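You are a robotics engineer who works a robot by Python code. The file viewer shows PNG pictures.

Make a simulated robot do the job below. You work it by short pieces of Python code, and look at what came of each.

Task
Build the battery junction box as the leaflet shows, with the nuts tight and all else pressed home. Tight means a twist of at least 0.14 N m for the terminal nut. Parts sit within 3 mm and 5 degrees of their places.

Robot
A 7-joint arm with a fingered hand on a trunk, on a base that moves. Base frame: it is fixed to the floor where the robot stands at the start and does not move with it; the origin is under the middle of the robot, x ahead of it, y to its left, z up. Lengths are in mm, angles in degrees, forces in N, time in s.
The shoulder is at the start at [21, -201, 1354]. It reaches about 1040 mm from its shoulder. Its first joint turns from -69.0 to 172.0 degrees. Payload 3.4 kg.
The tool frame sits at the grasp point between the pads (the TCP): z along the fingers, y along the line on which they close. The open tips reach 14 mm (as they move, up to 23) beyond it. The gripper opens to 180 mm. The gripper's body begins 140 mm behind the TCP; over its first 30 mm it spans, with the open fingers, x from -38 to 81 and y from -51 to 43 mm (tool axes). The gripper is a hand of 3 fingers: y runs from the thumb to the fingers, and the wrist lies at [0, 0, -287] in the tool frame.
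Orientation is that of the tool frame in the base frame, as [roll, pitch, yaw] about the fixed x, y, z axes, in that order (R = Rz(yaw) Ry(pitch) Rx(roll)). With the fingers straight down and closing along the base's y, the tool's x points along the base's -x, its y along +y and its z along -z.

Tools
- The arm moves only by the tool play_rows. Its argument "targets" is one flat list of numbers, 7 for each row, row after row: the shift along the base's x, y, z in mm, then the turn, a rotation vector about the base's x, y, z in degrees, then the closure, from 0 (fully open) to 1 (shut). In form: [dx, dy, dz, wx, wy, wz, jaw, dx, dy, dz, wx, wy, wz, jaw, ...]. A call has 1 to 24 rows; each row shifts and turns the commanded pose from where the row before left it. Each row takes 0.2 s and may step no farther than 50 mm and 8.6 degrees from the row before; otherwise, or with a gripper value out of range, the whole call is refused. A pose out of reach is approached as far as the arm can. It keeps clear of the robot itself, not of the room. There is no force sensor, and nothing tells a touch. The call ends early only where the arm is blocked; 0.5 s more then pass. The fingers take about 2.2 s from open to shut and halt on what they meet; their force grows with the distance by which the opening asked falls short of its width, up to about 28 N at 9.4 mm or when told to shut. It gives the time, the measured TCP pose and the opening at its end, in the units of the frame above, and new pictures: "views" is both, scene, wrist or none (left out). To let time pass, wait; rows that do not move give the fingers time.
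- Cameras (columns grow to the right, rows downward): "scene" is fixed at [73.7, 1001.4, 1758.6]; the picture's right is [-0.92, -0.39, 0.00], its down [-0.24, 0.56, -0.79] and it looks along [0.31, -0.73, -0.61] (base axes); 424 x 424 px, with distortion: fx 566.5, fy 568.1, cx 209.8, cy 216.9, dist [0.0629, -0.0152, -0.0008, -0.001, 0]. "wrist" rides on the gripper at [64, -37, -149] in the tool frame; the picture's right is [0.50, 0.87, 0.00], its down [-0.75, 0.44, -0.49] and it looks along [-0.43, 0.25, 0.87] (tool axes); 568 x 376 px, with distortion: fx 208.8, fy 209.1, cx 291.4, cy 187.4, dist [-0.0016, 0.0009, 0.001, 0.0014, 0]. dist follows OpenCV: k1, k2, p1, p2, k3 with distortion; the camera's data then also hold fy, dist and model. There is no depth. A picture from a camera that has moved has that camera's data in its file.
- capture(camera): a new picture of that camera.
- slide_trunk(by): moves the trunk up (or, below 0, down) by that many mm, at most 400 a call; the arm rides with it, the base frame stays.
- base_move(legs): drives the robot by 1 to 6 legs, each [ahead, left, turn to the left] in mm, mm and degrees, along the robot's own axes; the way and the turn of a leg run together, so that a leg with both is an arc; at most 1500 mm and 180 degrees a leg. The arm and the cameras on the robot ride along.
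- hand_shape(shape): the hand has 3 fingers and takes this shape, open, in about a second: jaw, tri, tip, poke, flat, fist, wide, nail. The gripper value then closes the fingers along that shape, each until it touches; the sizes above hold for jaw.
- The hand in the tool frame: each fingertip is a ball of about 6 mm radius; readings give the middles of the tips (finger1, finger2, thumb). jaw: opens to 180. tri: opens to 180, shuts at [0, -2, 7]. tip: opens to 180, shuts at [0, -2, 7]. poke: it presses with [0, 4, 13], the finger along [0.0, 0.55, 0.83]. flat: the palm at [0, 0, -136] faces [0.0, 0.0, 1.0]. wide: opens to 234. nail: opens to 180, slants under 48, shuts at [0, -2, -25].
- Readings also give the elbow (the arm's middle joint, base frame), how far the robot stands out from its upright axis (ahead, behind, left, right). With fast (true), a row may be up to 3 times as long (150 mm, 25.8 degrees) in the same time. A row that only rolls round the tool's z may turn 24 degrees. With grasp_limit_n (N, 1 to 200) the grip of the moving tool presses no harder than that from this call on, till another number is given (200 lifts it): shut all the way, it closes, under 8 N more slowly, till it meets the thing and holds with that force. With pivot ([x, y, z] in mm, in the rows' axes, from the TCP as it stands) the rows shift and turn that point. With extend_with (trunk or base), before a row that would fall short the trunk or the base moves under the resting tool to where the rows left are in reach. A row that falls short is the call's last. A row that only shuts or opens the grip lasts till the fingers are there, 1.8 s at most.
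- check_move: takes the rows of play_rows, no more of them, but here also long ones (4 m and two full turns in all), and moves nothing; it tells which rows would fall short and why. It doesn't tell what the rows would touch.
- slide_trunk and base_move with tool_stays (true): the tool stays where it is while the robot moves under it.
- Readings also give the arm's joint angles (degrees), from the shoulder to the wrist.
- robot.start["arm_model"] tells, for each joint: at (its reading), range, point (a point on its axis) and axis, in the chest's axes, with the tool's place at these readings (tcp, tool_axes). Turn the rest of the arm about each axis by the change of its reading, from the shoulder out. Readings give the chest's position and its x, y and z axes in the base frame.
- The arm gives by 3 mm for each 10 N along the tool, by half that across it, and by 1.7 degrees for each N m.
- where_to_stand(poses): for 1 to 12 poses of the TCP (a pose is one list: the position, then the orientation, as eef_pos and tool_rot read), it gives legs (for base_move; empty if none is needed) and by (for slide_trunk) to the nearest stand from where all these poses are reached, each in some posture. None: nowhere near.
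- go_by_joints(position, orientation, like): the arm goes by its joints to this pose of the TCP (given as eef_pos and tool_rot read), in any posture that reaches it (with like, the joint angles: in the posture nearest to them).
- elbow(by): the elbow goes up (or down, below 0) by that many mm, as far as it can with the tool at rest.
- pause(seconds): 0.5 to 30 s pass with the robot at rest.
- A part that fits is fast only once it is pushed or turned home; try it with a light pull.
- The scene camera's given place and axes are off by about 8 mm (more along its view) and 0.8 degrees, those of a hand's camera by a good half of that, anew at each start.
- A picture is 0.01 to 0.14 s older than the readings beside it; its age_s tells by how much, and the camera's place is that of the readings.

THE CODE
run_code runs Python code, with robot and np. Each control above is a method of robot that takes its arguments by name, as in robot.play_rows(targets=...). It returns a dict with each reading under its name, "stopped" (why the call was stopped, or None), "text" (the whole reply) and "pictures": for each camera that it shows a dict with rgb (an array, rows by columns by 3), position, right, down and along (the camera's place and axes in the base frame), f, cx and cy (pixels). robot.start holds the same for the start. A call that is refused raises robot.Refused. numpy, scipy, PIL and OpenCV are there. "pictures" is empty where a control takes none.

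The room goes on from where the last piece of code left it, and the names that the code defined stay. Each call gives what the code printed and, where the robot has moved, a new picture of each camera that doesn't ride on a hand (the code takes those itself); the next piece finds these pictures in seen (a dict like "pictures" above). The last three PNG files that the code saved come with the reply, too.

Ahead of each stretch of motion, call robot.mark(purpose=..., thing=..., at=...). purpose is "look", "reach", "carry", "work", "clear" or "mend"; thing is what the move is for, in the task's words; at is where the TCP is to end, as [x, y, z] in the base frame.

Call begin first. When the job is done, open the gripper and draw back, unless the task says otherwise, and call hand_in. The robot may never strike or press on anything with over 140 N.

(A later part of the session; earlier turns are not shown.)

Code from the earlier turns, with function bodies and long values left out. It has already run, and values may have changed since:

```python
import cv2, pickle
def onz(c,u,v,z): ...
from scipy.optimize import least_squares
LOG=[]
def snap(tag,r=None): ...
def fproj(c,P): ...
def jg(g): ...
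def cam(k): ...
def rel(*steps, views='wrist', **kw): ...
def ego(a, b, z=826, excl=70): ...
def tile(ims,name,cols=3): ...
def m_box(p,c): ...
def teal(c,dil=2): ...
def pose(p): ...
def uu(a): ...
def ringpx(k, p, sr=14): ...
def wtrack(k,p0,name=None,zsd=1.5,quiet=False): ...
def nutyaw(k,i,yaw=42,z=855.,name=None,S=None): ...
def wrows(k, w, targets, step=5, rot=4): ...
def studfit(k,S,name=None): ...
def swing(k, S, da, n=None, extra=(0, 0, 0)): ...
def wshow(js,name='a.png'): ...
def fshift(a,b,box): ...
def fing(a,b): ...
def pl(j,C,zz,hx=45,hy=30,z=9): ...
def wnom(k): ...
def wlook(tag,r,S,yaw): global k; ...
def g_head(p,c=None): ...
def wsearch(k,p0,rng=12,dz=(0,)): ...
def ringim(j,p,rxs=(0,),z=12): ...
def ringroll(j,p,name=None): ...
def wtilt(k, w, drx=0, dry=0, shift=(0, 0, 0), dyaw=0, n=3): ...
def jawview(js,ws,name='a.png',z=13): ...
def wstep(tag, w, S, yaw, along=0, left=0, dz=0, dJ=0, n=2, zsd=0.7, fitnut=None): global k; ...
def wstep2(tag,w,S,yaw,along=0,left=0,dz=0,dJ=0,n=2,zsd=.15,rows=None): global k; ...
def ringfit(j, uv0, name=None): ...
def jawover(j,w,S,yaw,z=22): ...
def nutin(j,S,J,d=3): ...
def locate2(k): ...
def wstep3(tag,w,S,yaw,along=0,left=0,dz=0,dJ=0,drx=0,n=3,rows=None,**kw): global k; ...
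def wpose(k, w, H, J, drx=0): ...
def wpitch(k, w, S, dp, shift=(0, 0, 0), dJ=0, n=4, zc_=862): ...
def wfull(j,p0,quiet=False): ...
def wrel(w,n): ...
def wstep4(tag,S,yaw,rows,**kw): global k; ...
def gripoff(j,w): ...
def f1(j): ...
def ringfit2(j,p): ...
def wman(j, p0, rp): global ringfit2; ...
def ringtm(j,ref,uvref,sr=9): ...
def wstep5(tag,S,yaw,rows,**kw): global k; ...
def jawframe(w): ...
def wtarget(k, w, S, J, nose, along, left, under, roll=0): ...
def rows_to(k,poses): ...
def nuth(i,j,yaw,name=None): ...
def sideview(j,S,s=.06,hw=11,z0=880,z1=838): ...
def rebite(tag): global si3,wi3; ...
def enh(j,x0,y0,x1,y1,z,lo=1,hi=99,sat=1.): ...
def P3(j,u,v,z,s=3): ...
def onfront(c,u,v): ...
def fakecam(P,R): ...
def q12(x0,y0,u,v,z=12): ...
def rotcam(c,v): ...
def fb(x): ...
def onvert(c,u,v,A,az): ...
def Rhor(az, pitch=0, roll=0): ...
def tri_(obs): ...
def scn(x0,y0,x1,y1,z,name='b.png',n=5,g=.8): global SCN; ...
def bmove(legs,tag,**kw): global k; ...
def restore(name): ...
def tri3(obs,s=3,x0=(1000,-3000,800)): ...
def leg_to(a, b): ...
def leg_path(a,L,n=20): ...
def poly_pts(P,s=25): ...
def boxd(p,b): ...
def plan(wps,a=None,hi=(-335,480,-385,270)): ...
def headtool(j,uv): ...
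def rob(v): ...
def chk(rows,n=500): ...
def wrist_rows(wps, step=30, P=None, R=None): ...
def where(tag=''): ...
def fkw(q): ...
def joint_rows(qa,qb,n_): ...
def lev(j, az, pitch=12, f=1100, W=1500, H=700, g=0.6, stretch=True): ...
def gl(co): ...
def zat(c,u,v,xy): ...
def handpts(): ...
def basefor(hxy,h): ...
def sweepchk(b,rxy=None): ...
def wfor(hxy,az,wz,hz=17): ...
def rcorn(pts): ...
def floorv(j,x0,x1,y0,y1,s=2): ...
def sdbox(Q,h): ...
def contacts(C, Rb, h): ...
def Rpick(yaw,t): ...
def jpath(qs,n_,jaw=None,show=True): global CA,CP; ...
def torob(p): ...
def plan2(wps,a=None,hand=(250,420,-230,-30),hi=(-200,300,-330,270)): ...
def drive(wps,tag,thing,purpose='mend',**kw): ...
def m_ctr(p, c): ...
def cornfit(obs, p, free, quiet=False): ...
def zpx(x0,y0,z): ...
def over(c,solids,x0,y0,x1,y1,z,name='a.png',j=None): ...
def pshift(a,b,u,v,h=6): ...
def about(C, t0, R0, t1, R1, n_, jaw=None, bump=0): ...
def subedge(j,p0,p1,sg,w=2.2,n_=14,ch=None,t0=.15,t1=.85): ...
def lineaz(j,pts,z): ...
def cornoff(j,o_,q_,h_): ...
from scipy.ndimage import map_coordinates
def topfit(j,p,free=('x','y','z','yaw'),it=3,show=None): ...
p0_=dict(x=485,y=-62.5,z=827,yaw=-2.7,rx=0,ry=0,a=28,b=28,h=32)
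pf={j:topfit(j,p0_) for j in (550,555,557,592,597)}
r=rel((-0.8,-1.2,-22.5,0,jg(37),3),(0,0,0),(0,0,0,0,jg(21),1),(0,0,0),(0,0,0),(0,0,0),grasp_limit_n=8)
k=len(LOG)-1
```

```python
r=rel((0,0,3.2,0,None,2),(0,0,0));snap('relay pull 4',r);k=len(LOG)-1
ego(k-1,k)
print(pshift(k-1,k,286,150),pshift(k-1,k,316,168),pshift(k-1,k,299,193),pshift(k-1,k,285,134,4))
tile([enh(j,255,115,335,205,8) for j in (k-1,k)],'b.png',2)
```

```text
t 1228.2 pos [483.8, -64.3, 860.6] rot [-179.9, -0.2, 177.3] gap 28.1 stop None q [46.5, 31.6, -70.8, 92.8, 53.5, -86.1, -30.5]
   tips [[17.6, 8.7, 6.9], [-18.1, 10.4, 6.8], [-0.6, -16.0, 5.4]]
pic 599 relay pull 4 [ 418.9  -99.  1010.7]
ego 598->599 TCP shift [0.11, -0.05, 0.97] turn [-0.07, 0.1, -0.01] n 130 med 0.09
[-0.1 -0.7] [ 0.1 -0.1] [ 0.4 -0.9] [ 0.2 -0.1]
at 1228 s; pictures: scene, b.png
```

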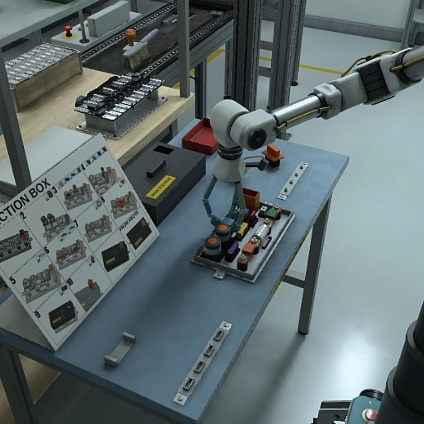

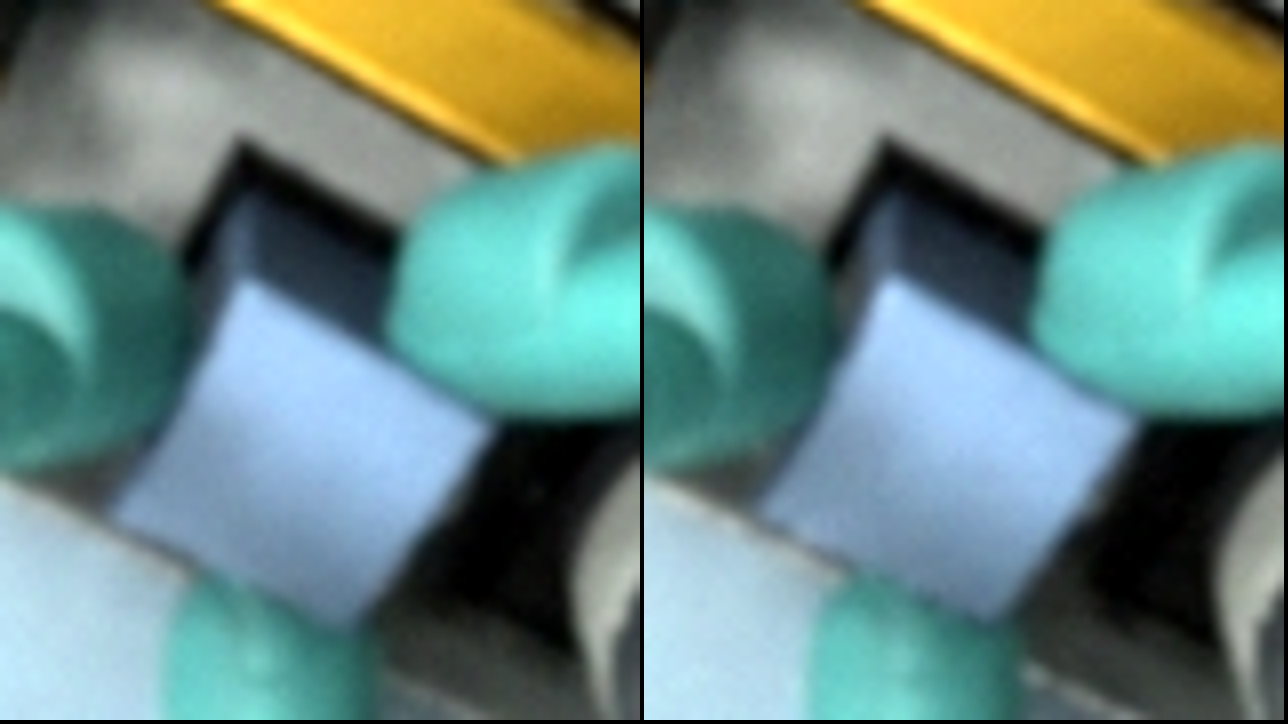

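```python
r=rel((0,0,1.3),(0,0,0));snap('relay pull 5',r);k=len(LOG)-1
ego(k-1,k)
print(pshift(k-1,k,286,150),pshift(k-1,k,316,168),pshift(k-1,k,299,193),pshift(k-1,k,285,134,4))
tile([enh(j,255,115,335,205,8) for j in (k-1,k)],'b.png',2)
```

```text
t 1228.7 pos [484.0, -64.3, 861.1] rot [-179.8, -0.1, 177.2] gap 28.2 stop None q [46.5, 31.6, -70.8, 92.9, 53.4, -86.2, -30.4]
   tips [[17.6, 8.7, 6.9], [-18.1, 10.4, 6.8], [-0.6, -16.0, 5.4]]
pic 600 relay pull 5 [ 419.   -98.8 1011.2]
ego 599->600 TCP shift [0.15, 0.06, 0.67] turn [-0.03, -0.04, -0.02] n 147 med 0.07
[-0.1 -0.8] [0.1 0.3] [ 0.8 -0.6] [ 0.2 -0.1]
at 1229 s; pictures: scene, b.png
```

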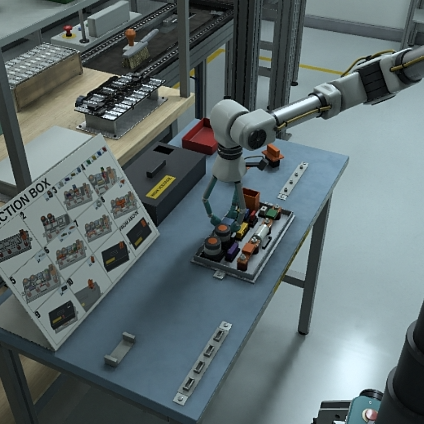

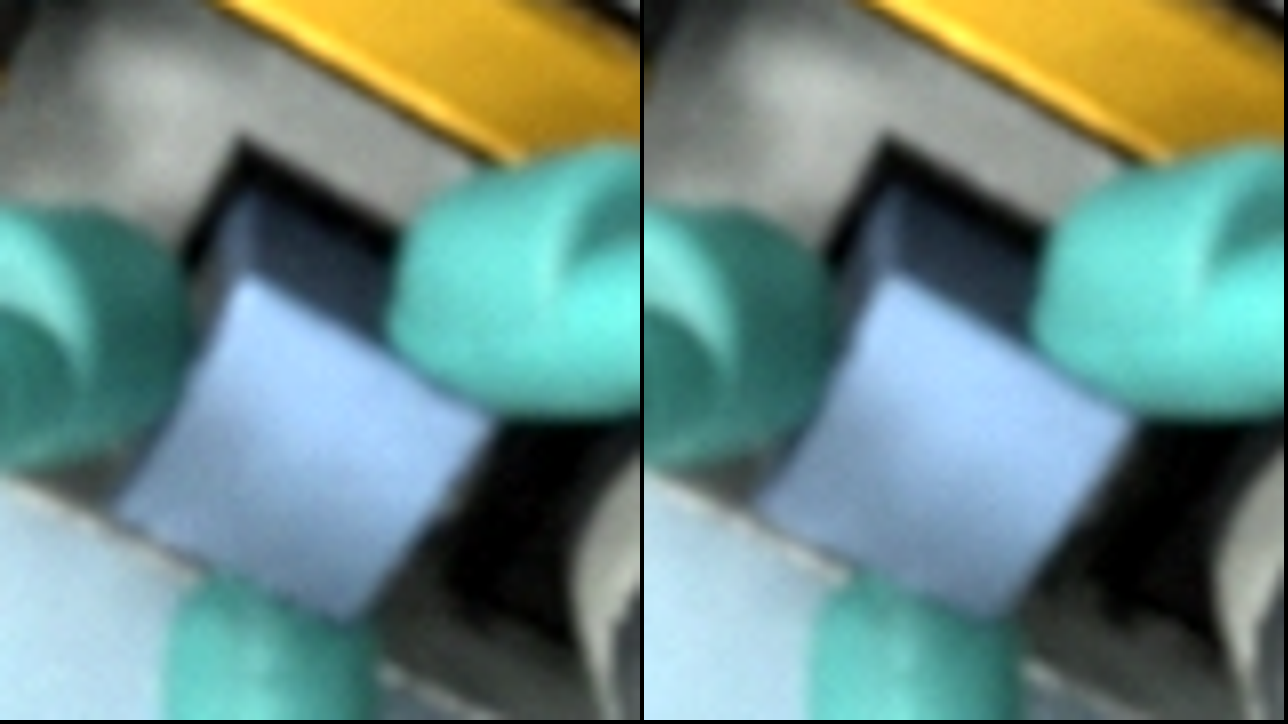

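```python
for j in range(0,38): print(j,LOG[j].get('tag'),LOG[j]['eef'].tolist(),LOG[j]['rot'][2])
for n,v in list(globals().items()):
    if isinstance(v,dict) and 'x' in v and 'yaw' in v and len(v)<30: print(n,{a:(round(float(b),1) if np.isscalar(b) and not isinstance(b,str) else '..') for a,b in v.items()})
```

```text
6.0, 'ja': 15.0, 'h': 6.0, 'w': 13.4, 'rh': 14.9, 'dw': -0.3, 'L': 150.2, 'hr': 8.5, 'ri': 6.8, 'ro': 10.6}
wh2 {'x': 392.4, 'y': -17.4, 'z': 861.0, 'yaw': 30.5, 'rx': -0.8, 'ry': 7.4, 'ja': 15.0, 'h': 6.0, 'w': 13.4, 'rh': 14.9, 'dw': -0.3, 'L': 150.2, 'hr': 8.5, 'ri': 6.8, 'ro': 10.6}
wi2 {'x': 392.4, 'y': -17.4, 'z': 861.0, 'yaw': 28.0, 'rx': -1.9, 'ry': 5.9, 'ja': 15.0, 'h': 6.0, 'w': 13.4, 'rh': 14.9, 'dw': -0.3, 'L': 150.2, 'hr': 8.5, 'ri': 6.8, 'ro': 10.6}
wj2 {'x': 391.3, 'y': -17.4, 'z': 858.7, 'yaw': 18.2, 'rx': -1.6, 'ry': 6.7, 'ja': 15.0, 'h': 6.0, 'w': 13.4, 'rh': 14.9, 'dw': -0.3, 'L': 150.2, 'hr': 8.5, 'ri': 6.8, 'ro': 10.6}
wk2 {'x': 391.2, 'y': -15.2, 'z': 857.9, 'yaw': -20.9, 'rx': 4.0, 'ry': 7.3, 'ja': 15.0, 'h': 6.0, 'w': 13.4, 'rh': 14.9, 'dw': -0.3, 'L': 150.2, 'hr': 8.5, 'ri': 6.8, 'ro': 10.6}
wl2 {'x': 391.9, 'y': -14.2, 'z': 860.1, 'yaw': -35.4, 'rx': 13.5, 'ry': 6.3, 'ja': 15.0, 'h': 6.0, 'w': 13.4, 'rh': 14.9, 'dw': -0.3, 'L': 150.2, 'hr': 8.5, 'ri': 6.8, 'ro': 10.6}
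wm2 {'x': 391.6, 'y': -14.3, 'z': 860.0, 'yaw': -38.9, 'rx': 5.9, 'ry': 6.7, 'ja': 15.0, 'h': 6.0, 'w': 13.4, 'rh': 14.9, 'dw': -0.3, 'L': 150.2, 'hr': 8.5, 'ri': 6.8, 'ro': 10.6}
nq {'x': 394.1, 'y': -15.7, 'z': 855.0, 'yaw': -19.2, 'af': 14.3, 'h': 6.8, 'd': 8.3}
wn2 {'x': 392.1, 'y': -14.4, 'z': 859.4, 'yaw': -36.0, 'rx': 20.1, 'ry': 7.1, 'ja': 15.0, 'h': 6.0, 'w': 13.4, 'rh': 14.9, 'dw': -0.3, 'L': 150.2, 'hr': 8.5, 'ri': 6.8, 'ro': 10.6}
wo2 {'x': 386.3, 'y': -12.2, 'z': 874.2, 'yaw': -37.7, 'rx': 22.5, 'ry': 9.3, 'ja': 15.0, 'h': 6.0, 'w': 13.4, 'rh': 14.9, 'dw': -0.3, 'L': 150.2, 'hr': 8.5, 'ri': 6.8, 'ro': 10.6}
wp2 {'x': 387.3, 'y': -102.7, 'z': 871.6, 'yaw': 30.3, 'rx': -1.3, 'ry': 8.9, 'ja': 15.0, 'h': 6.0, 'w': 13.4, 'rh': 14.9, 'dw': -0.3, 'L': 150.2, 'hr': 8.5, 'ri': 6.8, 'ro': 10.6}
wq2 {'x': 389.6, 'y': -101.2, 'z': 863.7, 'yaw': 30.2, 'rx': -0.5, 'ry': 8.8, 'ja': 15.0, 'h': 6.0, 'w': 13.4, 'rh': 14.9, 'dw': -0.3, 'L': 150.2, 'hr': 8.5, 'ri': 6.8, 'ro': 10.6}
wr2 {'x': 387.9, 'y': -101.6, 'z': 864.1, 'yaw': 30.7, 'rx': -2.6, 'ry': 6.5, 'ja': 15.0, 'h': 6.0, 'w': 13.4, 'rh': 14.9, 'dw': -0.3, 'L': 150.2, 'hr': 8.5, 'ri': 6.8, 'ro': 10.6}
ws2 {'x': 390.4, 'y': -102.2, 'z': 862.6, 'yaw': 32.9, 'rx': -1.9, 'ry': 6.9, 'ja': 15.0, 'h': 6.0, 'w': 13.4, 'rh': 14.9, 'dw': -0.3, 'L': 150.2, 'hr': 8.5, 'ri': 6.8, 'ro': 10.6}
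wfree {'x': 386.2, 'y': -99.1, 'z': 858.6, 'yaw': -38.7, 'rx': -2.5, 'ry': 9.4, 'ja': 15.0, 'h': 6.0, 'w': 13.4, 'rh': 14.9, 'dw': -0.3, 'L': 150.2, 'hr': 8.5, 'ri': 6.8, 'ro': 10.6}
wt2 {'x': 387.8, 'y': -101.0, 'z': 865.1, 'yaw': 30.9, 'rx': -3.4, 'ry': 16.1, 'ja': 15.0, 'h': 6.0, 'w': 13.4, 'rh': 14.9, 'dw': -0.3, 'L': 150.2, 'hr': 8.5, 'ri': 6.8, 'ro': 10.6}
wu2 {'x': 388.3, 'y': -100.4, 'z': 864.1, 'yaw': 30.6, 'rx': -3.4, 'ry': 15.5, 'ja': 15.0, 'h': 6.0, 'w': 13.4, 'rh': 14.9, 'dw': -0.3, 'L': 150.2, 'hr': 8.5, 'ri': 6.8, 'ro': 10.6}
wv2 {'x': 388.1, 'y': -100.8, 'z': 862.4, 'yaw': 30.9, 'rx': -3.3, 'ry': 14.0, 'ja': 15.0, 'h': 6.0, 'w': 13.4, 'rh': 14.9, 'dw': -0.3, 'L': 150.2, 'hr': 8.5, 'ri': 6.8, 'ro': 10.6}
ww2 {'x': 388.0, 'y': -101.1, 'z': 863.7, 'yaw': 20.8, 'rx': -3.3, 'ry': 12.5, 'ja': 15.0, 'h': 6.0, 'w': 13.4, 'rh': 14.9, 'dw': -0.3, 'L': 150.2, 'hr': 8.5, 'ri': 6.8, 'ro': 10.6}
wx2 {'x': 386.2, 'y': -101.9, 'z': 859.7, 'yaw': 19.1, 'rx': -1.8, 'ry': 7.1, 'ja': 15.0, 'h': 6.0, 'w': 13.4, 'rh': 14.9, 'dw': -0.3, 'L': 150.2, 'hr': 8.5, 'ri': 6.8, 'ro': 10.6}
wy2 {'x': 387.3, 'y': -99.6, 'z': 859.8, 'yaw': -17.1, 'rx': -1.8, 'ry': 6.2, 'ja': 15.0, 'h': 6.0, 'w': 13.4, 'rh': 14.9, 'dw': -0.3, 'L': 150.2, 'hr': 8.5, 'ri': 6.8, 'ro': 10.6}
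wz2 {'x': 387.1, 'y': -98.8, 'z': 860.0, 'yaw': -33.2, 'rx': -1.7, 'ry': 7.1, 'ja': 15.0, 'h': 6.0, 'w': 13.4, 'rh': 14.9, 'dw': -0.3, 'L': 150.2, 'hr': 8.5, 'ri': 6.8, 'ro': 10.6}
wa3 {'x': 387.3, 'y': -98.7, 'z': 859.9, 'yaw': -39.7, 'rx': -1.6, 'ry': 6.7, 'ja': 15.0, 'h': 6.0, 'w': 13.4, 'rh': 14.9, 'dw': -0.3, 'L': 150.2, 'hr': 8.5, 'ri': 6.8, 'ro': 10.6}
wb3 {'x': 382.9, 'y': -97.1, 'z': 862.7, 'yaw': -36.0, 'rx': -1.6, 'ry': 16.5, 'ja': 15.0, 'h': 6.0, 'w': 13.4, 'rh': 14.9, 'dw': -0.3, 'L': 150.2, 'hr': 8.5, 'ri': 6.8, 'ro': 10.6}
wc3 {'x': 375.1, 'y': -94.0, 'z': 865.4, 'yaw': -35.8, 'rx': -1.7, 'ry': 14.8, 'ja': 15.0, 'h': 6.0, 'w': 13.4, 'rh': 14.9, 'dw': -0.3, 'L': 150.2, 'hr': 8.5, 'ri': 6.8, 'ro': 10.6}
wd3 {'x': 388.5, 'y': -100.7, 'z': 864.7, 'yaw': 23.0, 'rx': -3.3, 'ry': 12.4, 'ja': 15.0, 'h': 6.0, 'w': 13.4, 'rh': 14.9, 'dw': -0.3, 'L': 150.2, 'hr': 8.5, 'ri': 6.8, 'ro': 10.6}
we3 {'x': 387.0, 'y': -101.9, 'z': 861.7, 'yaw': 23.4, 'rx': -3.4, 'ry': 10.1, 'ja': 15.0, 'h': 6.0, 'w': 13.4, 'rh': 14.9, 'dw': -0.3, 'L': 150.2, 'hr': 8.5, 'ri': 6.8, 'ro': 10.6}
wf3 {'x': 386.8, 'y': -101.2, 'z': 857.6, 'yaw': 13.0, 'rx': -3.2, 'ry': 11.4, 'ja': 15.0, 'h': 6.0, 'w': 13.4, 'rh': 14.9, 'dw': -0.3, 'L': 150.2, 'hr': 8.5, 'ri': 6.8, 'ro': 10.6}
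wg3 {'x': 387.2, 'y': -99.8, 'z': 861.5, 'yaw': -16.3, 'rx': -2.4, 'ry': 7.5, 'ja': 15.0, 'h': 6.0, 'w': 13.4, 'rh': 14.9, 'dw': -0.3, 'L': 150.2, 'hr': 8.5, 'ri': 6.8, 'ro': 10.6}
wh3 {'x': 387.2, 'y': -98.9, 'z': 859.8, 'yaw': -37.8, 'rx': -2.4, 'ry': 8.2, 'ja': 15.0, 'h': 6.0, 'w': 13.4, 'rh': 14.9, 'dw': -0.3, 'L': 150.2, 'hr': 8.5, 'ri': 6.8, 'ro': 10.6}
wi3 {'x': 387.8, 'y': -100.2, 'z': 864.9, 'yaw': 23.8, 'rx': -3.1, 'ry': 12.0, 'ja': 15.0, 'h': 6.0, 'w': 13.4, 'rh': 14.9, 'dw': -0.3, 'L': 150.2, 'hr': 8.5, 'ri': 6.8, 'ro': 10.6}
wj3 {'x': 387.8, 'y': -101.6, 'z': 862.6, 'yaw': 23.1, 'rx': -2.9, 'ry': 9.7, 'ja': 15.0, 'h': 6.0, 'w': 13.4, 'rh': 14.9, 'dw': -0.3, 'L': 150.2, 'hr': 8.5, 'ri': 6.8, 'ro': 10.6}
wk3 {'x': 388.5, 'y': -101.1, 'z': 859.3, 'yaw': 17.1, 'rx': -3.2, 'ry': 9.1, 'ja': 15.0, 'h': 6.0, 'w': 13.4, 'rh': 14.9, 'dw': -0.3, 'L': 150.2, 'hr': 8.5, 'ri': 6.8, 'ro': 10.6}
wl3 {'x': 387.6, 'y': -100.1, 'z': 861.1, 'yaw': -8.9, 'rx': -2.9, 'ry': 8.1, 'ja': 15.0, 'h': 6.0, 'w': 13.4, 'rh': 14.9, 'dw': -0.3, 'L': 150.2, 'hr': 8.5, 'ri': 6.8, 'ro': 10.6}
wm3 {'x': 387.1, 'y': -99.8, 'z': 865.3, 'yaw': -17.0, 'rx': -3.4, 'ry': 5.3, 'ja': 15.0, 'h': 6.0, 'w': 13.4, 'rh': 14.9, 'dw': -0.3, 'L': 150.2, 'hr': 8.5, 'ri': 6.8, 'ro': 10.6}
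wn3 {'x': 387.4, 'y': -99.2, 'z': 867.0, 'yaw': -22.9, 'rx': -3.0, 'ry': 3.8, 'ja': 15.0, 'h': 6.0, 'w': 13.4, 'rh': 14.9, 'dw': -0.3, 'L': 150.2, 'hr': 8.5, 'ri': 6.8, 'ro': 10.6}
wo3 {'x': 387.1, 'y': -99.0, 'z': 856.5, 'yaw': -34.7, 'rx': -3.4, 'ry': 10.7, 'ja': 15.0, 'h': 6.0, 'w': 13.4, 'rh': 14.9, 'dw': -0.3, 'L': 150.2, 'hr': 8.5, 'ri': 6.8, 'ro': 10.6}
wp3 {'x': 365.3, 'y': -97.1, 'z': 860.8, 'yaw': -26.9, 'rx': -3.3, 'ry': 15.6, 'ja': 15.0, 'h': 6.0, 'w': 13.4, 'rh': 14.9, 'dw': -0.3, 'L': 150.2, 'hr': 8.5, 'ri': 6.8, 'ro': 10.6}
rl {'x': 1825.8, 'y': 270.5, 'z': 0.0, 'yaw': 45.4, 'rx': 0.0, 'ry': 0.0, 'a': 28.0, 'b': 32.0, 'h': 28.0}
rl2 {'x': 1828.6, 'y': 270.4, 'z': 0.0, 'yaw': 44.7, 'rx': 0.0, 'ry': 0.0, 'a': 28.0, 'b': 32.0, 'h': 28.0}
ih {'x': -0.1, 'y': 4.4, 'z': 10.8, 'rx': 6.2, 'ry': -0.5, 'yaw': -0.9, 'a': 28.0, 'b': 32.0, 'h': 28.0}
rh {'x': 483.8, 'y': -61.4, 'z': 830.1, 'yaw': 177.3, 'rx': 0.0, 'ry': 0.0, 'a': 28.3, 'b': 28.3, 'h': 32.0}
rh1 {'x': 485.0, 'y': -62.1, 'z': 847.7, 'yaw': 177.4, 'rx': 3.2, 'ry': -0.4, 'a': 28.0, 'b': 28.0, 'h': 32.0}
rh2 {'x': 485.6, 'y': -61.1, 'z': 836.1, 'yaw': 177.4, 'rx': 0.0, 'ry': -0.4, 'a': 28.0, 'b': 28.0, 'h': 32.0}
rh3 {'x': 483.8, 'y': -55.9, 'z': 867.1, 'yaw': 189.6, 'rx': -7.1, 'ry': 1.4, 'a': 28.0, 'b': 28.0, 'h': 32.0}
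pkb {'x': 484.9, 'y': -61.6, 'z': 825.3, 'yaw': -2.7, 'a': 29.6, 'b': 29.6, 't': 2.2, 'h': 7.8}
pkb2 {'x': 484.8, 'y': -62.0, 'z': 825.3, 'yaw': -2.7, 'a': 29.6, 'b': 29.6, 't': 2.2, 'h': 7.8}
rs {'x': 484.5, 'y': -61.7, 'z': 825.3, 'yaw': 177.3, 'rx': 0.0, 'ry': 0.0, 'a': 28.0, 'b': 28.0, 'h': 32.0}
ly {'x': 447.2, 'y': 246.6, 'z': 819.5, 'yaw': 80.5, 'rx': 0.0, 'ry': 0.0, 'a': 32.0, 'b': 28.0, 'h': 28.0}
p0_ {'x': 485.0, 'y': -62.5, 'z': 827.0, 'yaw': -2.7, 'rx': 0.0, 'ry': 0.0, 'a': 28.0, 'b': 28.0, 'h': 32.0}
at 1229 s; pictures: none, as the robot has not moved
```

```python
for j in range(0,38): print(j,LOG[j].get('tag'),LOG[j]['eef'].tolist(),LOG[j]['rot'][2])
for n,v in list(globals().items()):
    if isinstance(v,dict) and 'x' in v and 'yaw' in v and len(v)<30 and 'ja' not in v and 'af' not in v: print(n,' '.join('%s=%.1f'%(a,b) for a,b in v.items() if np.isscalar(b) and not isinstance(b,str)))
```

```text
0 a=11.5 b=42.1 h=22.3 e=0.8
pur3 x=499.8 y=-503.0 z=819.5 yaw=66.7 a=12.0 b=43.5 h=23.0 e=0.8
yi x=443.9 y=-65.7 z=819.7 yaw=-2.7 a=13.3 b=47.9 h=21.2 e=0.7 rx=3.9 ry=2.9
cub2 x=347.1 y=-515.2 z=819.5 yaw=30.5 a=14.4 b=20.4 h=22.5 e=0.8
cub3 x=347.9 y=-517.4 z=819.5 yaw=30.4 a=14.0 b=20.0 h=22.5 e=0.8
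cub4 x=348.0 y=-520.5 z=819.5 yaw=31.7 a=14.0 b=20.0 h=22.5 e=0.8
g0 x=414.0 y=-168.0 z=840.0 yaw=-15.0 a=14.0 b=20.0 h=22.3 e=0.8 rx=0.0 ry=88.0
g1 x=364.4 y=-502.8 z=866.4 yaw=55.0 a=14.0 b=20.0 h=22.5 e=0.8 rx=-7.5 ry=3.4
sk x=465.9 y=-168.8 z=823.5 yaw=-2.9 a=50.9 b=30.9 h=61.4 t=3.0
q_ x=485.3 y=-60.7 z=830.1 yaw=178.2 rx=4.4 ry=-0.0 a=28.3 b=28.3 h=32.0
g4 x=436.1 y=-119.3 z=833.6 yaw=-2.8 rx=0.3 ry=-1.4 a=6.0 b=20.2 h=24.0 ch=2.5 da=1.0 db=1.4
g5 a=6.0 b=20.2 h=22.0 ch=2.5 da=1.0 db=1.4 x=454.6 y=-120.7 z=847.5 yaw=-0.4 rx=16.4 ry=-0.8
g6 x=421.2 y=-166.6 z=834.0 yaw=-0.9 a=14.0 b=20.0 h=22.5 e=0.8 rx=-14.0 ry=-11.3
pk4 x=421.6 y=-166.9 z=822.7 yaw=-2.4 a=15.9 b=21.4 t=2.4 h=9.6
pk7 x=420.6 y=-165.8 z=0.0 yaw=-2.7
g7 x=420.4 y=-168.0 z=833.0 yaw=-6.6 a=14.0 b=20.0 h=22.5 e=0.8 rx=-12.4 ry=-14.0
pk8 x=421.0 y=-166.2 z=0.0 yaw=-2.7
pk9 x=421.4 y=-166.2 z=0.0 yaw=-2.7
pkA x=421.5 y=-166.2 z=0.0 yaw=-2.7
pkB x=422.0 y=-167.1 z=0.0 yaw=-2.7
gB x=418.5 y=-160.4 z=834.6 yaw=3.0 a=14.0 b=20.0 h=22.5 e=0.8 rx=-9.8 ry=-6.6
gC x=419.5 y=-165.2 z=838.3 yaw=-1.1 a=14.0 b=20.0 h=22.5 e=0.8 rx=-19.4 ry=-11.7
pkC x=420.7 y=-164.6 z=0.0 yaw=-2.7
pkD x=421.1 y=-165.4 z=0.0 yaw=-2.7
gD x=421.4 y=-166.0 z=835.1 yaw=0.1 a=14.0 b=20.0 h=22.5 e=0.8 rx=-16.1 ry=-12.1
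pkE x=421.4 y=-165.5 z=0.0 yaw=-2.7
pkF x=421.9 y=-166.5 z=0.0 yaw=-2.7
gF x=420.6 y=-162.8 z=836.2 yaw=-2.2 a=14.0 b=20.0 h=22.5 e=0.8 rx=-11.6 ry=-12.4
pkG x=423.0 y=-168.2 z=0.0 yaw=-2.7
gG x=421.0 y=-171.7 z=832.2 yaw=-9.8 a=14.0 b=20.0 h=22.5 e=0.8 rx=-12.4 ry=-12.9
gH x=428.7 y=-180.0 z=831.5 yaw=-10.3 a=14.0 b=20.0 h=22.5 e=0.8 rx=28.9 ry=9.2
pk0 x=421.7 y=-166.6 z=825.3 yaw=-2.7 a=15.9 b=21.4 t=2.0 h=7.0
gI x=428.7 y=-178.5 z=835.5 yaw=-11.4 a=13.7 b=19.3 h=22.1 e=0.8 rx=29.2 ry=8.2
gJ x=429.8 y=-178.3 z=833.5 yaw=-11.8 a=14.0 b=20.0 h=22.3 e=0.8 rx=29.8 ry=7.2
gK x=421.1 y=-179.8 z=846.0 yaw=-3.1 a=14.0 b=20.0 h=22.3 e=0.8 rx=31.8 ry=13.8
gL x=446.2 y=-272.4 z=820.9 yaw=-2.7 a=14.0 b=20.0 h=22.3 e=0.8 rx=0.2 ry=0.1
pk5 x=421.6 y=-167.3 z=825.3 yaw=-2.7 a=16.0 b=22.0 t=2.0 h=8.0
gM x=415.0 y=-169.4 z=840.8 yaw=-20.3 a=14.6 b=20.2 h=21.3 e=0.8 rx=1.7 ry=87.0
gN x=413.7 y=-169.5 z=840.8 yaw=-19.3 a=14.4 b=20.9 h=22.2 e=0.8 rx=1.7 ry=87.0
gL0 x=413.7 y=-169.5 z=840.5 yaw=-19.3 a=14.2 b=20.2 h=21.6 e=0.8 rx=0.0 ry=90.0
gO x=415.2 y=-166.3 z=840.5 yaw=-20.6 a=14.2 b=20.2 h=21.6 e=0.8 rx=0.0 ry=90.0
gO2 x=415.3 y=-165.5 z=841.3 yaw=-11.7 a=14.2 b=20.2 h=21.6 e=0.8 rx=11.8 ry=87.3
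gP x=413.9 y=-167.2 z=840.5 yaw=-15.5 a=14.2 b=20.2 h=21.6 e=0.8 rx=0.0 ry=90.0
gU x=421.8 y=-166.7 z=825.3 yaw=-2.7 a=14.2 b=20.2 h=21.6 e=0.8 rx=0.0 ry=0.0
gh x=345.2 y=191.4 z=819.5 yaw=-63.8 rx=0.0 ry=0.0 a=5.0 b=18.8 h=24.0 ch=2.5 da=1.0 db=1.4
gs a=6.0 b=20.2 h=24.0 ch=2.5 da=1.0 db=1.4 x=453.8 y=-118.9 z=837.5 yaw=-2.7 rx=0.0 ry=0.0
pg x=489.3 y=-119.8 z=839.6 yaw=-1.1 rx=0.0 ry=12.7
pm x=616.6 y=350.2 z=833.1 yaw=-36.4 rx=0.5 roll=30.0 L=50.6 D=27.4 w=21.3 t=2.5 S=84.0 e=11.1 cp=8.8 dh=9.0 oz=0.3 dD=0.5
pb x=442.1 y=322.1 z=819.5 yaw=50.3 rx=0.0 ry=0.0 S=72.4 e=11.3 w=21.1 t=3.3 dh=9.0 bw=23.2 bl=32.5 bh=9.7
ps x=593.1 y=-36.8 z=819.5 yaw=75.5 rx=0.0 ry=0.0 S=71.1 e=10.0 w=20.0 t=4.7 dh=20.7 bw=24.9 bl=31.5 bh=7.7
pn x=389.4 y=-134.7 z=871.1 yaw=177.3 rx=-0.3 ry=0.0 S=70.0 e=11.4 w=21.3 t=2.5 dh=8.9 bw=24.2 bl=31.8 bh=8.6
p1 x=619.1 y=351.0 z=833.3 yaw=-36.5 rx=0.5 roll=30.0 L=50.6 D=27.4 w=21.3 t=2.5 S=84.0 e=11.1 cp=8.8 dh=9.0 oz=0.3 dD=0.5
p2 x=618.8 y=351.6 z=832.6 yaw=-37.3 rx=-0.4 roll=31.6 L=50.6 D=27.4 w=21.3 t=2.5 S=84.0 e=11.1 cp=8.8 dh=9.0 oz=0.3 dD=0.5
p3 x=615.4 y=351.2 z=856.2 yaw=-36.0 rx=0.3 roll=35.2 L=50.6 D=27.4 w=21.3 t=2.5 S=84.0 e=11.1 cp=8.8 dh=9.0 oz=0.3 dD=0.5
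pmh x=391.0 y=-60.1 z=886.2 yaw=-3.2 rx=1.6 roll=3.4 L=50.6 D=27.4 w=22.7 t=2.5 S=84.0 e=12.2 cp=8.8 dh=9.2 oz=0.3 dD=0.5
p4 x=614.5 y=351.9 z=967.2 yaw=-37.0 rx=1.7 roll=40.7 L=50.6 D=27.4 w=21.3 t=2.5 S=84.0 e=11.1 cp=8.8 dh=9.0 oz=0.3 dD=0.5
p5 x=390.3 y=-60.7 z=889.7 yaw=-3.4 rx=-0.3 roll=-5.6 L=50.6 D=27.4 w=21.3 t=2.5 S=84.0 e=11.1 cp=8.8 dh=9.0 oz=0.3 dD=0.5
pe x=391.0 y=-60.1 z=886.2 yaw=-3.2 rx=1.6 roll=3.4 L=50.6 D=27.4 w=22.7 t=2.5 S=84.0 e=12.2 cp=8.8 dh=9.2 oz=0.3 dD=0.5
pe2 x=392.1 y=-57.5 z=874.8 yaw=-2.7 rx=1.3 roll=3.2 L=50.6 D=27.4 w=22.7 t=2.5 S=84.0 e=12.2 cp=8.8 dh=9.2 oz=0.3 dD=0.5
pe3 x=392.8 y=-57.2 z=851.1 yaw=-2.7 rx=1.4 roll=3.4 L=50.6 D=27.4 w=22.7 t=2.5 S=84.0 e=12.2 cp=8.8 dh=9.2 oz=0.3 dD=0.5
pe4 x=391.3 y=-57.9 z=851.6 yaw=-3.1 rx=0.0 roll=3.9 L=50.6 D=27.4 w=22.7 t=2.5 S=84.0 e=12.2 cp=8.8 dh=9.2 oz=0.3 dD=0.5
pb1 x=441.5 y=321.8 z=818.7 yaw=50.4 rx=0.0 ry=0.0 S=70.0 e=11.1 w=21.8 t=3.3 dh=9.0 bw=24.2 bl=31.8 bh=8.6
pq x=442.3 y=321.8 z=821.9 yaw=50.1 rx=0.2 ry=0.0 S=70.0 e=11.4 w=21.7 t=3.0 dh=8.7 bw=24.2 bl=31.8 bh=8.6
pb2 x=441.6 y=321.8 z=820.5 yaw=50.4 rx=0.0 ry=0.0 S=70.0 e=11.9 w=21.8 t=2.5 dh=8.6 bw=24.2 bl=31.8 bh=8.6
pb3 x=440.7 y=323.3 z=821.7 yaw=50.2 rx=0.0 ry=0.0 S=70.0 e=11.9 w=21.8 t=2.5 dh=8.6 bw=24.2 bl=31.8 bh=8.6
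pb4 x=442.7 y=321.3 z=821.0 yaw=56.9 rx=0.0 ry=0.0 S=70.0 e=11.9 w=21.8 t=2.5 dh=8.6 bw=24.2 bl=31.8 bh=8.6
pb5 x=442.0 y=315.6 z=848.3 yaw=53.6 rx=0.8 ry=0.0 S=70.0 e=11.9 w=21.8 t=2.5 dh=8.6 bw=24.2 bl=31.8 bh=8.6
pbh x=388.2 y=-137.6 z=877.8 yaw=176.9 rx=-0.4 ry=0.1 S=70.0 e=11.4 w=21.3 t=2.5 dh=8.9 bw=24.2 bl=31.8 bh=8.6
pb6 x=399.1 y=17.3 z=881.1 yaw=-3.1 rx=0.0 ry=0.2 S=70.0 e=11.9 w=21.8 t=2.5 dh=8.6 bw=24.2 bl=31.8 bh=8.6
pb7 x=395.3 y=19.3 z=871.9 yaw=-3.3 rx=0.1 ry=0.2 S=70.0 e=11.9 w=21.8 t=2.5 dh=8.6 bw=24.2 bl=31.8 bh=8.6
pb8 x=396.6 y=18.6 z=865.3 yaw=-3.0 rx=0.0 ry=0.2 S=70.0 e=11.9 w=21.8 t=2.5 dh=8.6 bw=24.2 bl=31.8 bh=8.6
pb9 x=396.2 y=20.4 z=853.2 yaw=-2.9 rx=0.3 ry=-0.2 S=70.0 e=11.9 w=21.8 t=2.5 dh=8.6 bw=24.2 bl=31.8 bh=8.6
lid x=739.4 y=-155.6 z=819.5 yaw=-3.1 rx=0.0 ry=0.0 a=165.7 b=286.2 h=67.6
ps2 x=592.9 y=-36.9 z=820.1 yaw=75.8 rx=0.0 ry=0.0 S=70.0 e=12.0 w=21.7 t=2.5 dh=8.6 bw=24.2 bl=31.8 bh=8.6
ps3 x=593.0 y=-37.0 z=820.3 yaw=75.7 rx=0.0 ry=0.0 S=70.0 e=12.0 w=21.7 t=2.5 dh=8.6 bw=24.2 bl=31.8 bh=8.6
ps4 x=595.7 y=-36.7 z=820.6 yaw=68.0 rx=0.0 ry=0.0 S=70.0 e=12.0 w=21.7 t=2.5 dh=8.6 bw=24.2 bl=31.8 bh=8.6
ps5 x=593.7 y=-39.0 z=849.1 yaw=67.4 rx=-3.8 ry=0.0 S=70.0 e=12.0 w=21.7 t=2.5 dh=8.6 bw=24.2 bl=31.8 bh=8.6
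pa x=595.8 y=-36.6 z=820.0 yaw=68.2 rx=0.0 ry=0.0 S=70.0 e=11.4 w=21.3 t=2.5 dh=8.9 bw=24.2 bl=31.8 bh=8.6
pa2 x=595.6 y=-36.7 z=820.8 yaw=68.3 rx=1.1 ry=0.0 S=70.0 e=11.4 w=21.3 t=2.5 dh=8.9 bw=24.2 bl=31.8 bh=8.6
pc x=593.0 y=-39.7 z=852.7 yaw=68.8 rx=-1.0 ry=0.0 S=70.0 e=11.4 w=21.3 t=2.5 dh=8.9 bw=24.2 bl=31.8 bh=8.6
ps6 x=388.2 y=-137.6 z=877.8 yaw=176.9 rx=-0.4 ry=0.1 S=70.0 e=11.4 w=21.3 t=2.5 dh=8.9 bw=24.2 bl=31.8 bh=8.6
ps7 x=389.6 y=-134.2 z=872.9 yaw=178.7 rx=-0.2 ry=-0.0 S=70.0 e=11.4 w=21.3 t=2.5 dh=8.9 bw=24.2 bl=31.8 bh=8.6
up x=443.7 y=227.2 z=819.5 yaw=80.7 rx=0.0 ry=0.0 a=28.0 b=28.0 h=32.0
rl x=1825.8 y=270.5 z=0.0 yaw=45.4 rx=0.0 ry=0.0 a=28.0 b=32.0 h=28.0
rl2 x=1828.6 y=270.4 z=0.0 yaw=44.7 rx=0.0 ry=0.0 a=28.0 b=32.0 h=28.0
ih x=-0.1 y=4.4 z=10.8 rx=6.2 ry=-0.5 yaw=-0.9 a=28.0 b=32.0 h=28.0
rh x=483.8 y=-61.4 z=830.1 yaw=177.3 rx=0.0 ry=0.0 a=28.3 b=28.3 h=32.0
rh1 x=485.0 y=-62.1 z=847.7 yaw=177.4 rx=3.2 ry=-0.4 a=28.0 b=28.0 h=32.0
rh2 x=485.6 y=-61.1 z=836.1 yaw=177.4 rx=0.0 ry=-0.4 a=28.0 b=28.0 h=32.0
rh3 x=483.8 y=-55.9 z=867.1 yaw=189.6 rx=-7.1 ry=1.4 a=28.0 b=28.0 h=32.0
pkb x=484.9 y=-61.6 z=825.3 yaw=-2.7 a=29.6 b=29.6 t=2.2 h=7.8
pkb2 x=484.8 y=-62.0 z=825.3 yaw=-2.7 a=29.6 b=29.6 t=2.2 h=7.8
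rs x=484.5 y=-61.7 z=825.3 yaw=177.3 rx=0.0 ry=0.0 a=28.0 b=28.0 h=32.0
ly x=447.2 y=246.6 z=819.5 yaw=80.5 rx=0.0 ry=0.0 a=32.0 b=28.0 h=28.0
p0_ x=485.0 y=-62.5 z=827.0 yaw=-2.7 rx=0.0 ry=0.0 a=28.0 b=28.0 h=32.0
at 1229 s; pictures: none, as the robot has not moved
```

```python
for j in range(0,38): print(j,LOG[j].get('tag'),LOG[j]['eef'].tolist(),LOG[j]['rot'][2])
i=0
for n,v in list(globals().items()):
    if isinstance(v,dict) and 'x' in v and 'yaw' in v and len(v)<30 and 'ja' not in v and 'af' not in v:
        print(n,' '.join('%s=%.1f'%(a,b) for a,b in v.items() if np.isscalar(b) and not isinstance(b,str)));i+=1
        if n=='pur3' or i>45: break
```

```text
0 start [335.0, -553.8, 1137.8] 179.9
1 base [335.5, -354.1, 1132.7] -179.8
2 trunk [335.8, -349.3, 1067.0] -179.7
3 over base R [451.1, -150.1, 968.2] 165.1
4 over base L [498.4, 13.4, 968.9] 150.0
5 leaf R [699.7, 115.5, 1031.2] 128.9
6 over contB [546.6, 244.0, 945.4] 178.0
7 at contB [545.1, 260.4, 858.8] 178.0
8 grip contB [547.4, 257.5, 860.5] 177.9
9 contB over pocket [478.8, 45.4, 889.8] 172.4
10 contB in [480.9, 46.0, 865.7] 171.4
11 contB pressed [482.0, 47.5, 864.1] 171.3
12 contB pull [481.9, 47.6, 866.0] 171.4
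13 at contA [571.6, 54.7, 860.2] 180.0
14 grip contA [570.7, 55.5, 858.6] 180.0
15 contA over pocket [479.7, -7.7, 884.2] 166.9
16 contA in [479.0, -12.5, 865.7] 167.0
17 contA pressed [480.5, -11.1, 865.2] 166.9
18 contA pull [479.6, -11.4, 864.9] 167.1
19 over yel [439.1, 158.3, 870.7] -111.8
20 grip yel [436.3, 154.4, 842.6] -111.8
21 yel over pocket [442.1, -67.9, 864.4] -93.4
22 yel at rim [438.8, -67.6, 855.9] -93.4
23 yel in [438.4, -64.2, 850.3] -92.7
24 yel in2 [438.3, -63.8, 850.1] -92.9
25 yel level [436.6, -66.1, 856.7] -92.9
26 yel in3 [437.9, -65.0, 850.6] -94.4
27 yel press [438.2, -64.5, 847.3] -94.4
28 yel press2 [438.3, -66.4, 845.7] -94.4
29 yel pull [438.1, -66.3, 846.1] -94.4
30 over blue [435.0, 404.9, 883.2] -158.6
31 grip blue [438.4, 402.2, 850.4] -159.1
32 lost [438.4, 402.2, 850.4] -159.1
33 lost2 [438.4, 402.2, 850.4] -159.1
34 search1 [479.2, 492.5, 959.1] -156.0
35 search2 [508.4, 522.9, 913.0] 90.3
36 pass plate [439.4, -59.0, 964.0] 179.7
37 right side [129.4, -430.1, 953.9] -169.7
v x=485.0 y=-62.5 z=827.0 yaw=-2.7 rx=0.0 ry=0.0 a=28.0 b=28.0 h=32.0
p x=484.0 y=-63.0 z=826.0 yaw=-2.7 rx=0.0 ry=0.0 a=28.0 b=28.0 h=32.0
q x=484.4 y=-62.2 z=829.8 yaw=-4.2 rx=0.0 ry=0.0 a=28.0 b=28.0 h=32.0
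cA x=570.5 y=54.4 z=819.2 yaw=7.0 a=39.4 b=41.2 h0=16.8 h1=23.3 h2=38.9 h=51.1 d=39.7 do=22.2
cB x=547.0 y=258.3 z=819.2 yaw=2.8 a=39.4 b=41.2 h0=16.8 h1=23.3 h2=38.9 h=51.1 d=39.7 do=22.2
pk x=421.4 y=-166.2 z=822.7 yaw=-2.4 a=15.9 b=21.4 t=2.4 h=9.6
cB2 x=546.7 y=257.9 z=819.2 yaw=3.6 a=40.1 b=40.9 h0=15.1 h1=22.0 h2=39.0 h=52.7 d=38.8 do=22.8
cB3 x=545.8 y=256.7 z=819.2 yaw=4.5 a=40.1 b=40.9 h0=15.1 h1=22.0 h2=39.0 h=52.7 d=38.8 do=22.8
g8 x=423.3 y=-167.2 z=833.0 yaw=-4.2 a=14.0 b=20.0 h=22.5 e=0.8 rx=-10.8 ry=-15.0
h2 x=445.8 y=-62.9 z=827.6 yaw=-3.1 a=14.0 b=48.0 h=19.0 rx=2.1 ry=-0.8
cA2 x=570.9 y=56.2 z=819.2 yaw=7.4 a=39.4 b=41.2 h0=16.8 h1=23.3 h2=38.9 h=51.1 d=39.7 do=22.2
sock x=468.3 y=-170.5 z=823.5 yaw=-2.9 a=50.9 b=30.9 h=61.4 t=3.0
yel x=442.4 y=153.1 z=819.5 yaw=-22.0 a=14.3 b=47.7 h=19.3
blu x=435.8 y=403.4 z=819.5 yaw=21.2 a=28.0 b=29.7 h=33.5
pur x=502.5 y=-502.3 z=819.5 yaw=66.5 a=14.1 b=43.4 h=23.1
yel2 x=442.6 y=153.6 z=819.5 yaw=-21.7 a=14.0 b=48.0 h=19.8
yel3 x=441.1 y=154.5 z=819.5 yaw=-21.6 a=14.0 b=48.0 h=19.8
g2 x=435.2 y=-120.2 z=846.9 yaw=-3.0 rx=-9.9 ry=-0.7 a=5.0 b=18.8 h=24.0 ch=2.5 da=1.0 db=1.4
g3 x=434.5 y=-119.3 z=846.9 yaw=-2.9 rx=-9.2 ry=-1.0 a=6.0 b=20.2 h=24.0 ch=2.5 da=1.0 db=1.4
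y19 x=440.9 y=155.3 z=819.5 yaw=-21.5 a=14.0 b=48.0 h=19.8
h3 x=445.3 y=-63.0 z=833.5 yaw=-1.8 a=14.0 b=48.0 h=19.0 rx=0.0 ry=0.0
yb x=440.9 y=154.5 z=819.5 yaw=-21.1 a=13.3 b=47.9 h=21.2 e=0.7
st0 x=445.5 y=-65.0 z=835.0 yaw=-2.7 a=13.3 b=47.9 h=21.2 e=0.7 rx=4.0 ry=0.0
hh x=446.4 y=-65.1 z=835.0 yaw=-1.1 a=13.3 b=47.9 h=21.2 e=0.7 rx=3.4 ry=-2.8
blu2 x=434.9 y=405.1 z=819.5 yaw=21.2 a=28.8 b=29.0 h=32.8 e=1.0
blu3 x=435.6 y=405.1 z=819.5 yaw=21.0 a=28.8 b=29.0 h=32.8 e=1.0
plug x=484.2 y=-427.2 z=819.5 yaw=-35.7 a0=43.8 b0=23.5 h0=26.9 a1=58.2 b1=35.3 t=3.0 a2=45.6 b2=14.1 h2=29.0
cov x=566.5 y=-318.5 z=819.5 yaw=71.9 w=34.3 t=2.5 l=44.7 h=46.7 a=38.7 b=103.9 ga=14.5 gb=28.9 gh=11.6
pur2 x=500.1 y=-502.8 z=819.5 yaw=67.0 a=11.5 b=42.1 h=22.3 e=0.8
pur3 x=499.8 y=-503.0 z=819.5 yaw=66.7 a=12.0 b=43.5 h=23.0 e=0.8
at 1229 s; pictures: none, as the robot has not moved
```

```python
for a,b in ((10,11),(11,12),(16,17),(17,18),(26,27),(27,28),(28,29),(44,45),(45,46),(115,116),(122,123),(138,139),(149,150),(150,152),(551,552),(556,559),(598,600)):
    try:
        print(LOG[b]['tag'],end=': ');ego(a,b)
    except Exception as e: print('err',e)
enh(597,60,0,500,260,4).save('a.png')
```

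```text
contB pressed: ego 10->11 TCP shift [0.15, 0.59, -2.1] turn [0.08, -0.12, -0.11] n 136 med 0.11
contB pull: ego 11->12 TCP shift [-0.22, 0.03, 1.03] turn [0.01, 0.19, 0.07] n 138 med 0.09
contA pressed: ego 16->17 TCP shift [0.2, 0.24, -2.21] turn [0.08, -0.32, -0.03] n 116 med 0.11
contA pull: ego 17->18 TCP shift [-0.07, 0.04, 0.78] turn [-0.01, 0.32, 0.05] n 122 med 0.07
yel press: ego 26->27 TCP shift [-0.11, 0.63, -3.94] turn [0.0, -0.18, -0.05] n 124 med 0.15
yel press2: ego 27->28 TCP shift [0.13, 0.14, -0.87] turn [-0.05, -0.09, 0.04] n 162 med 0.08
yel pull: ego 28->29 TCP shift [-0.16, 0.02, 0.4] turn [0.08, 0.3, 0.03] n 149 med 0.09
purple part pressed: ego 44->45 TCP shift [-0.24, 0.5, -2.75] turn [-0.07, -0.34, -0.03] n 87 med 0.14
purple part pull: ego 45->46 TCP shift [0.07, -0.09, 0.36] turn [0.05, 0.33, 0.0] n 81 med 0.07
green pull: ego 115->116 TCP shift [-0.3, -0.3, 0.66] turn [0.07, 0.1, -0.01] n 65 med 0.07
yellow pull: ego 122->123 TCP shift [-0.62, -0.19, 0.68] turn [0.41, 0.14, -0.04] n 77 med 0.10
blue pull: ego 138->139 TCP shift [0.06, 0.06, 0.51] turn [0.14, 0.34, -0.0] n 94 med 0.09
red unloaded: ego 149->150 TCP shift [-0.24, 0.05, 0.53] turn [0.02, 0.33, -0.02] n 92 med 0.07
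red pull 2: ego 150->152 TCP shift [-0.37, 0.42, 1.07] turn [-0.07, 0.33, -0.03] n 91 med 0.09
relay pull: ego 551->552 TCP shift [-0.65, -0.16, 6.19] turn [0.13, 0.15, 0.04] n 129 med 0.20
relay light pull 2: ego 556->559 TCP shift [-0.28, 0.22, 6.0] turn [-0.02, 0.18, 0.0] n 132 med 0.21
relay pull 5: ego 598->600 TCP shift [0.22, 0.02, 1.69] turn [-0.09, 0.01, -0.03] n 130 med 0.09
at 1229 s; pictures: a.png
```

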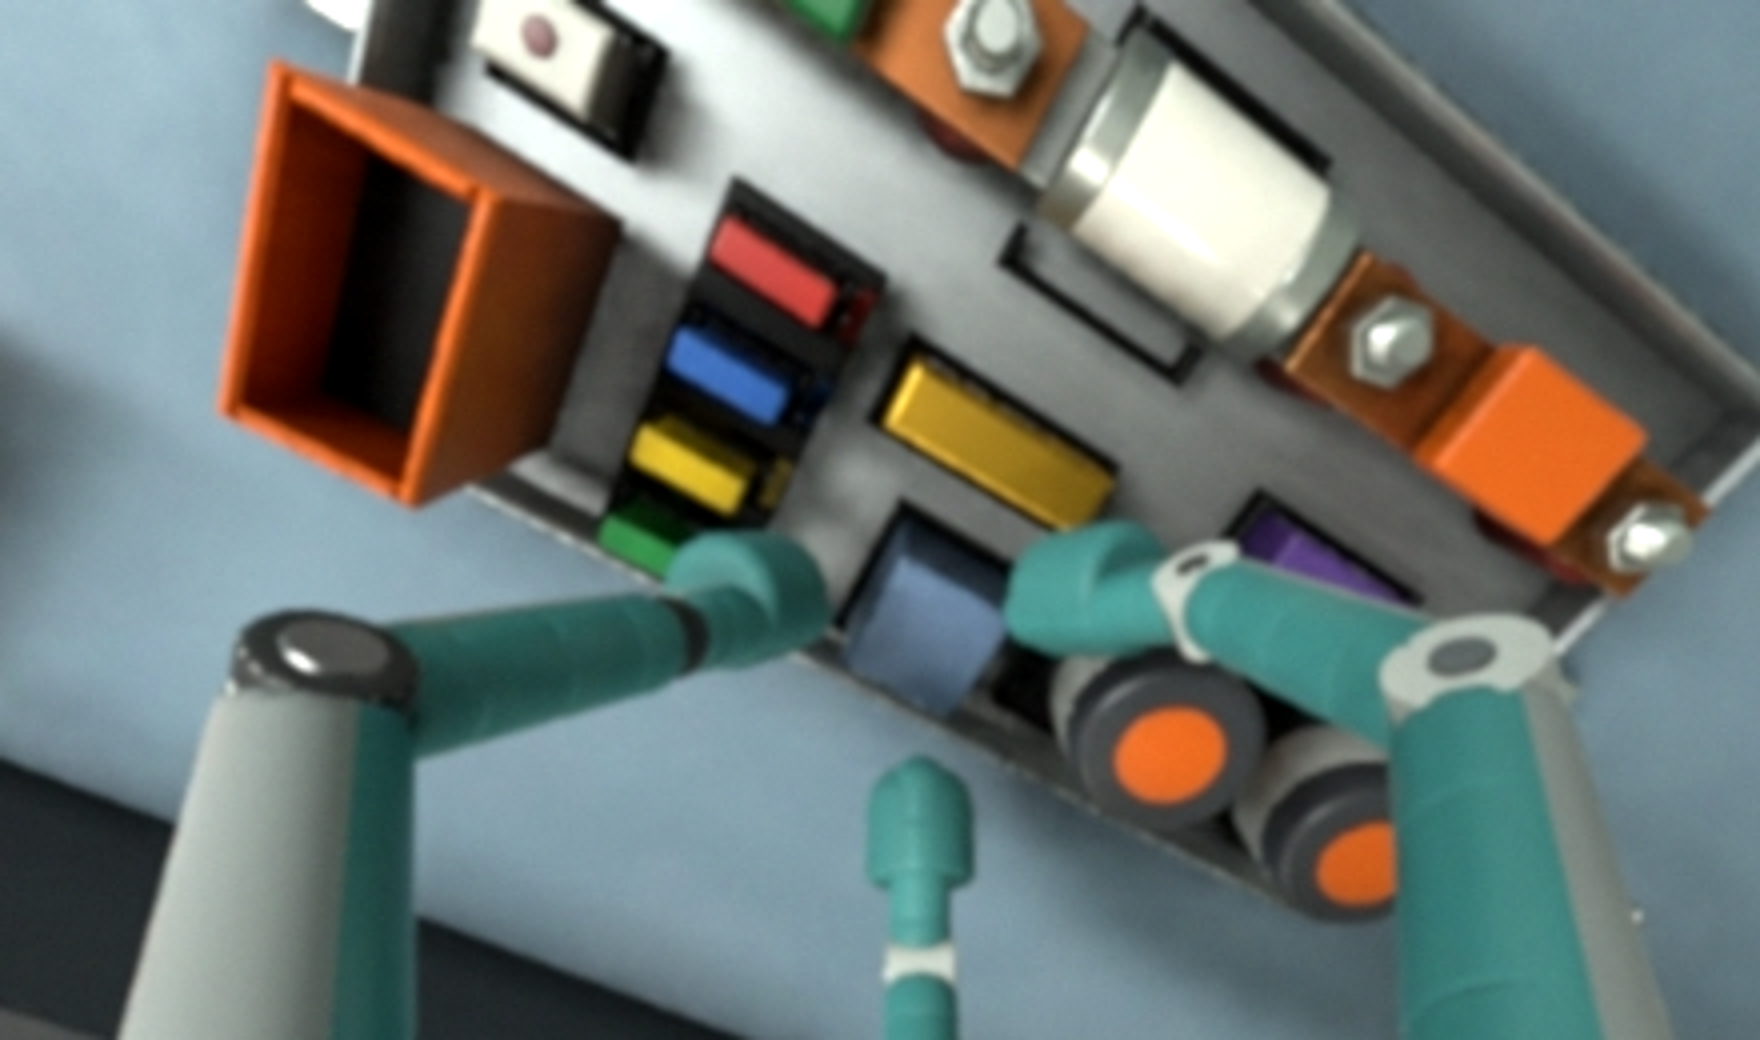

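```python
def discs(j,P,rad=14):
    c=cam(j);uv=fproj(c,P)[0];d=np.linalg.norm(P-c['position']);R_=int(rad*c['f']/d*1.5)+3;u,v=int(uv[0]),int(uv[1])
    if (P-c['position'])@c['along']<50 or u-R_<0 or v-R_<0 or u+R_>=568 or v+R_>=376: return None
    a=c['rgb'][v-R_:v+R_+1,u-R_:u+R_+1].astype('f4');s=a[...,0]-a[...,2];m=(s>.5*np.percentile(s,92))&(s>15)
    n,lab,stt,cen=cv2.connectedComponentsWithStats(m.astype('u1'))
    if n<2: return None
    i=1+np.argmin(np.linalg.norm(cen[1:]-R_,axis=1)+50*(stt[1:,4]<30));mm=lab==i
    if teal(LOG[j],3)[v-R_:v+R_+1,u-R_:u+R_+1][cv2.dilate(mm.astype('u1'),np.ones((3,3)))>0].max()>0: return None
    ys,xs=np.nonzero(mm);Q=np.array([onz(c,x+u-R_,y+v-R_,P[2]) for x,y in zip(xs,ys)]);w=np.linalg.norm(Q-c['position'],axis=1)**3
    C=(Q*w[:,None]).sum(0)/w.sum();ev=np.sqrt(np.linalg.eigvalsh(np.cov(Q[:,:2].T)))*4
    if abs(ev[0]-22.5)>2.5 or abs(ev[1]-22.5)>2.5: return None
    return c['position'],(C-c['position'])/np.linalg.norm(C-c['position'])
def tridisc(P,js):
    P=np.array(P,float);Ls=[(j,discs(j,P)) for j in js];Ls=[(j,l) for j,l in Ls if l is not None];w=np.ones(len(Ls))
    for _ in range(6):
        A=sum(wi*(np.eye(3)-np.outer(d,d)) for wi,(j,(o,d)) in zip(w,Ls));b=sum(wi*(np.eye(3)-np.outer(d,d))@o for wi,(j,(o,d)) in zip(w,Ls));X=np.linalg.solve(A,b)
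        e=np.array([np.linalg.norm(np.cross(X-o,d)) for j,(o,d) in Ls]);w=1/(1+(e/1.2)**2)
    print(X.round(1),'n',len(Ls),'med',np.median(e).round(2),'sd z',(np.median(e)*np.sqrt(np.linalg.inv(A)[2,2])).round(2),[j for j,_ in Ls][:12]);return X
tridisc((547,257.5,871.5),range(1,8));tridisc((570.7,55.3,871.5),range(1,14))
js=[j for j in list(range(19,420))+list(range(541,601)) if 'rgb' in LOG[j] and LOG[j]['rgb'].shape[1]==568]
dB=tridisc((483,47,877.5),js);dA=tridisc((481,-10,877.5),js)
```

```text
[545.6 259.1 871.9] n 2 med 0.04 sd z 0.34 [6, 7]
[569.   55.1 872.3] n 5 med 0.09 sd z 0.09 [3, 4, 6, 9, 13]
code766:10: RuntimeWarning: Degrees of freedom <= 0 for slice
  C=(Q*w[:,None]).sum(0)/w.sum();ev=np.sqrt(np.linalg.eigvalsh(np.cov(Q[:,:2].T)))*4
numpy/lib/_function_base_impl.py:2914: RuntimeWarning: divide by zero encountered in divide
  c *= np.true_divide(1, fact)
numpy/lib/_function_base_impl.py:2914: RuntimeWarning: invalid value encountered in multiply
  c *= np.true_divide(1, fact)
[480.   46.2 878.3] n 120 med 0.39 sd z 0.06 [21, 22, 25, 26, 27, 28, 29, 36, 84, 89, 109, 110]
[477.2  -9.8 878.3] n 170 med 0.52 sd z 0.08 [21, 22, 23, 24, 25, 26, 27, 28, 29, 36, 43, 44]
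at 1229 s; pictures: none, as the robot has not moved
```

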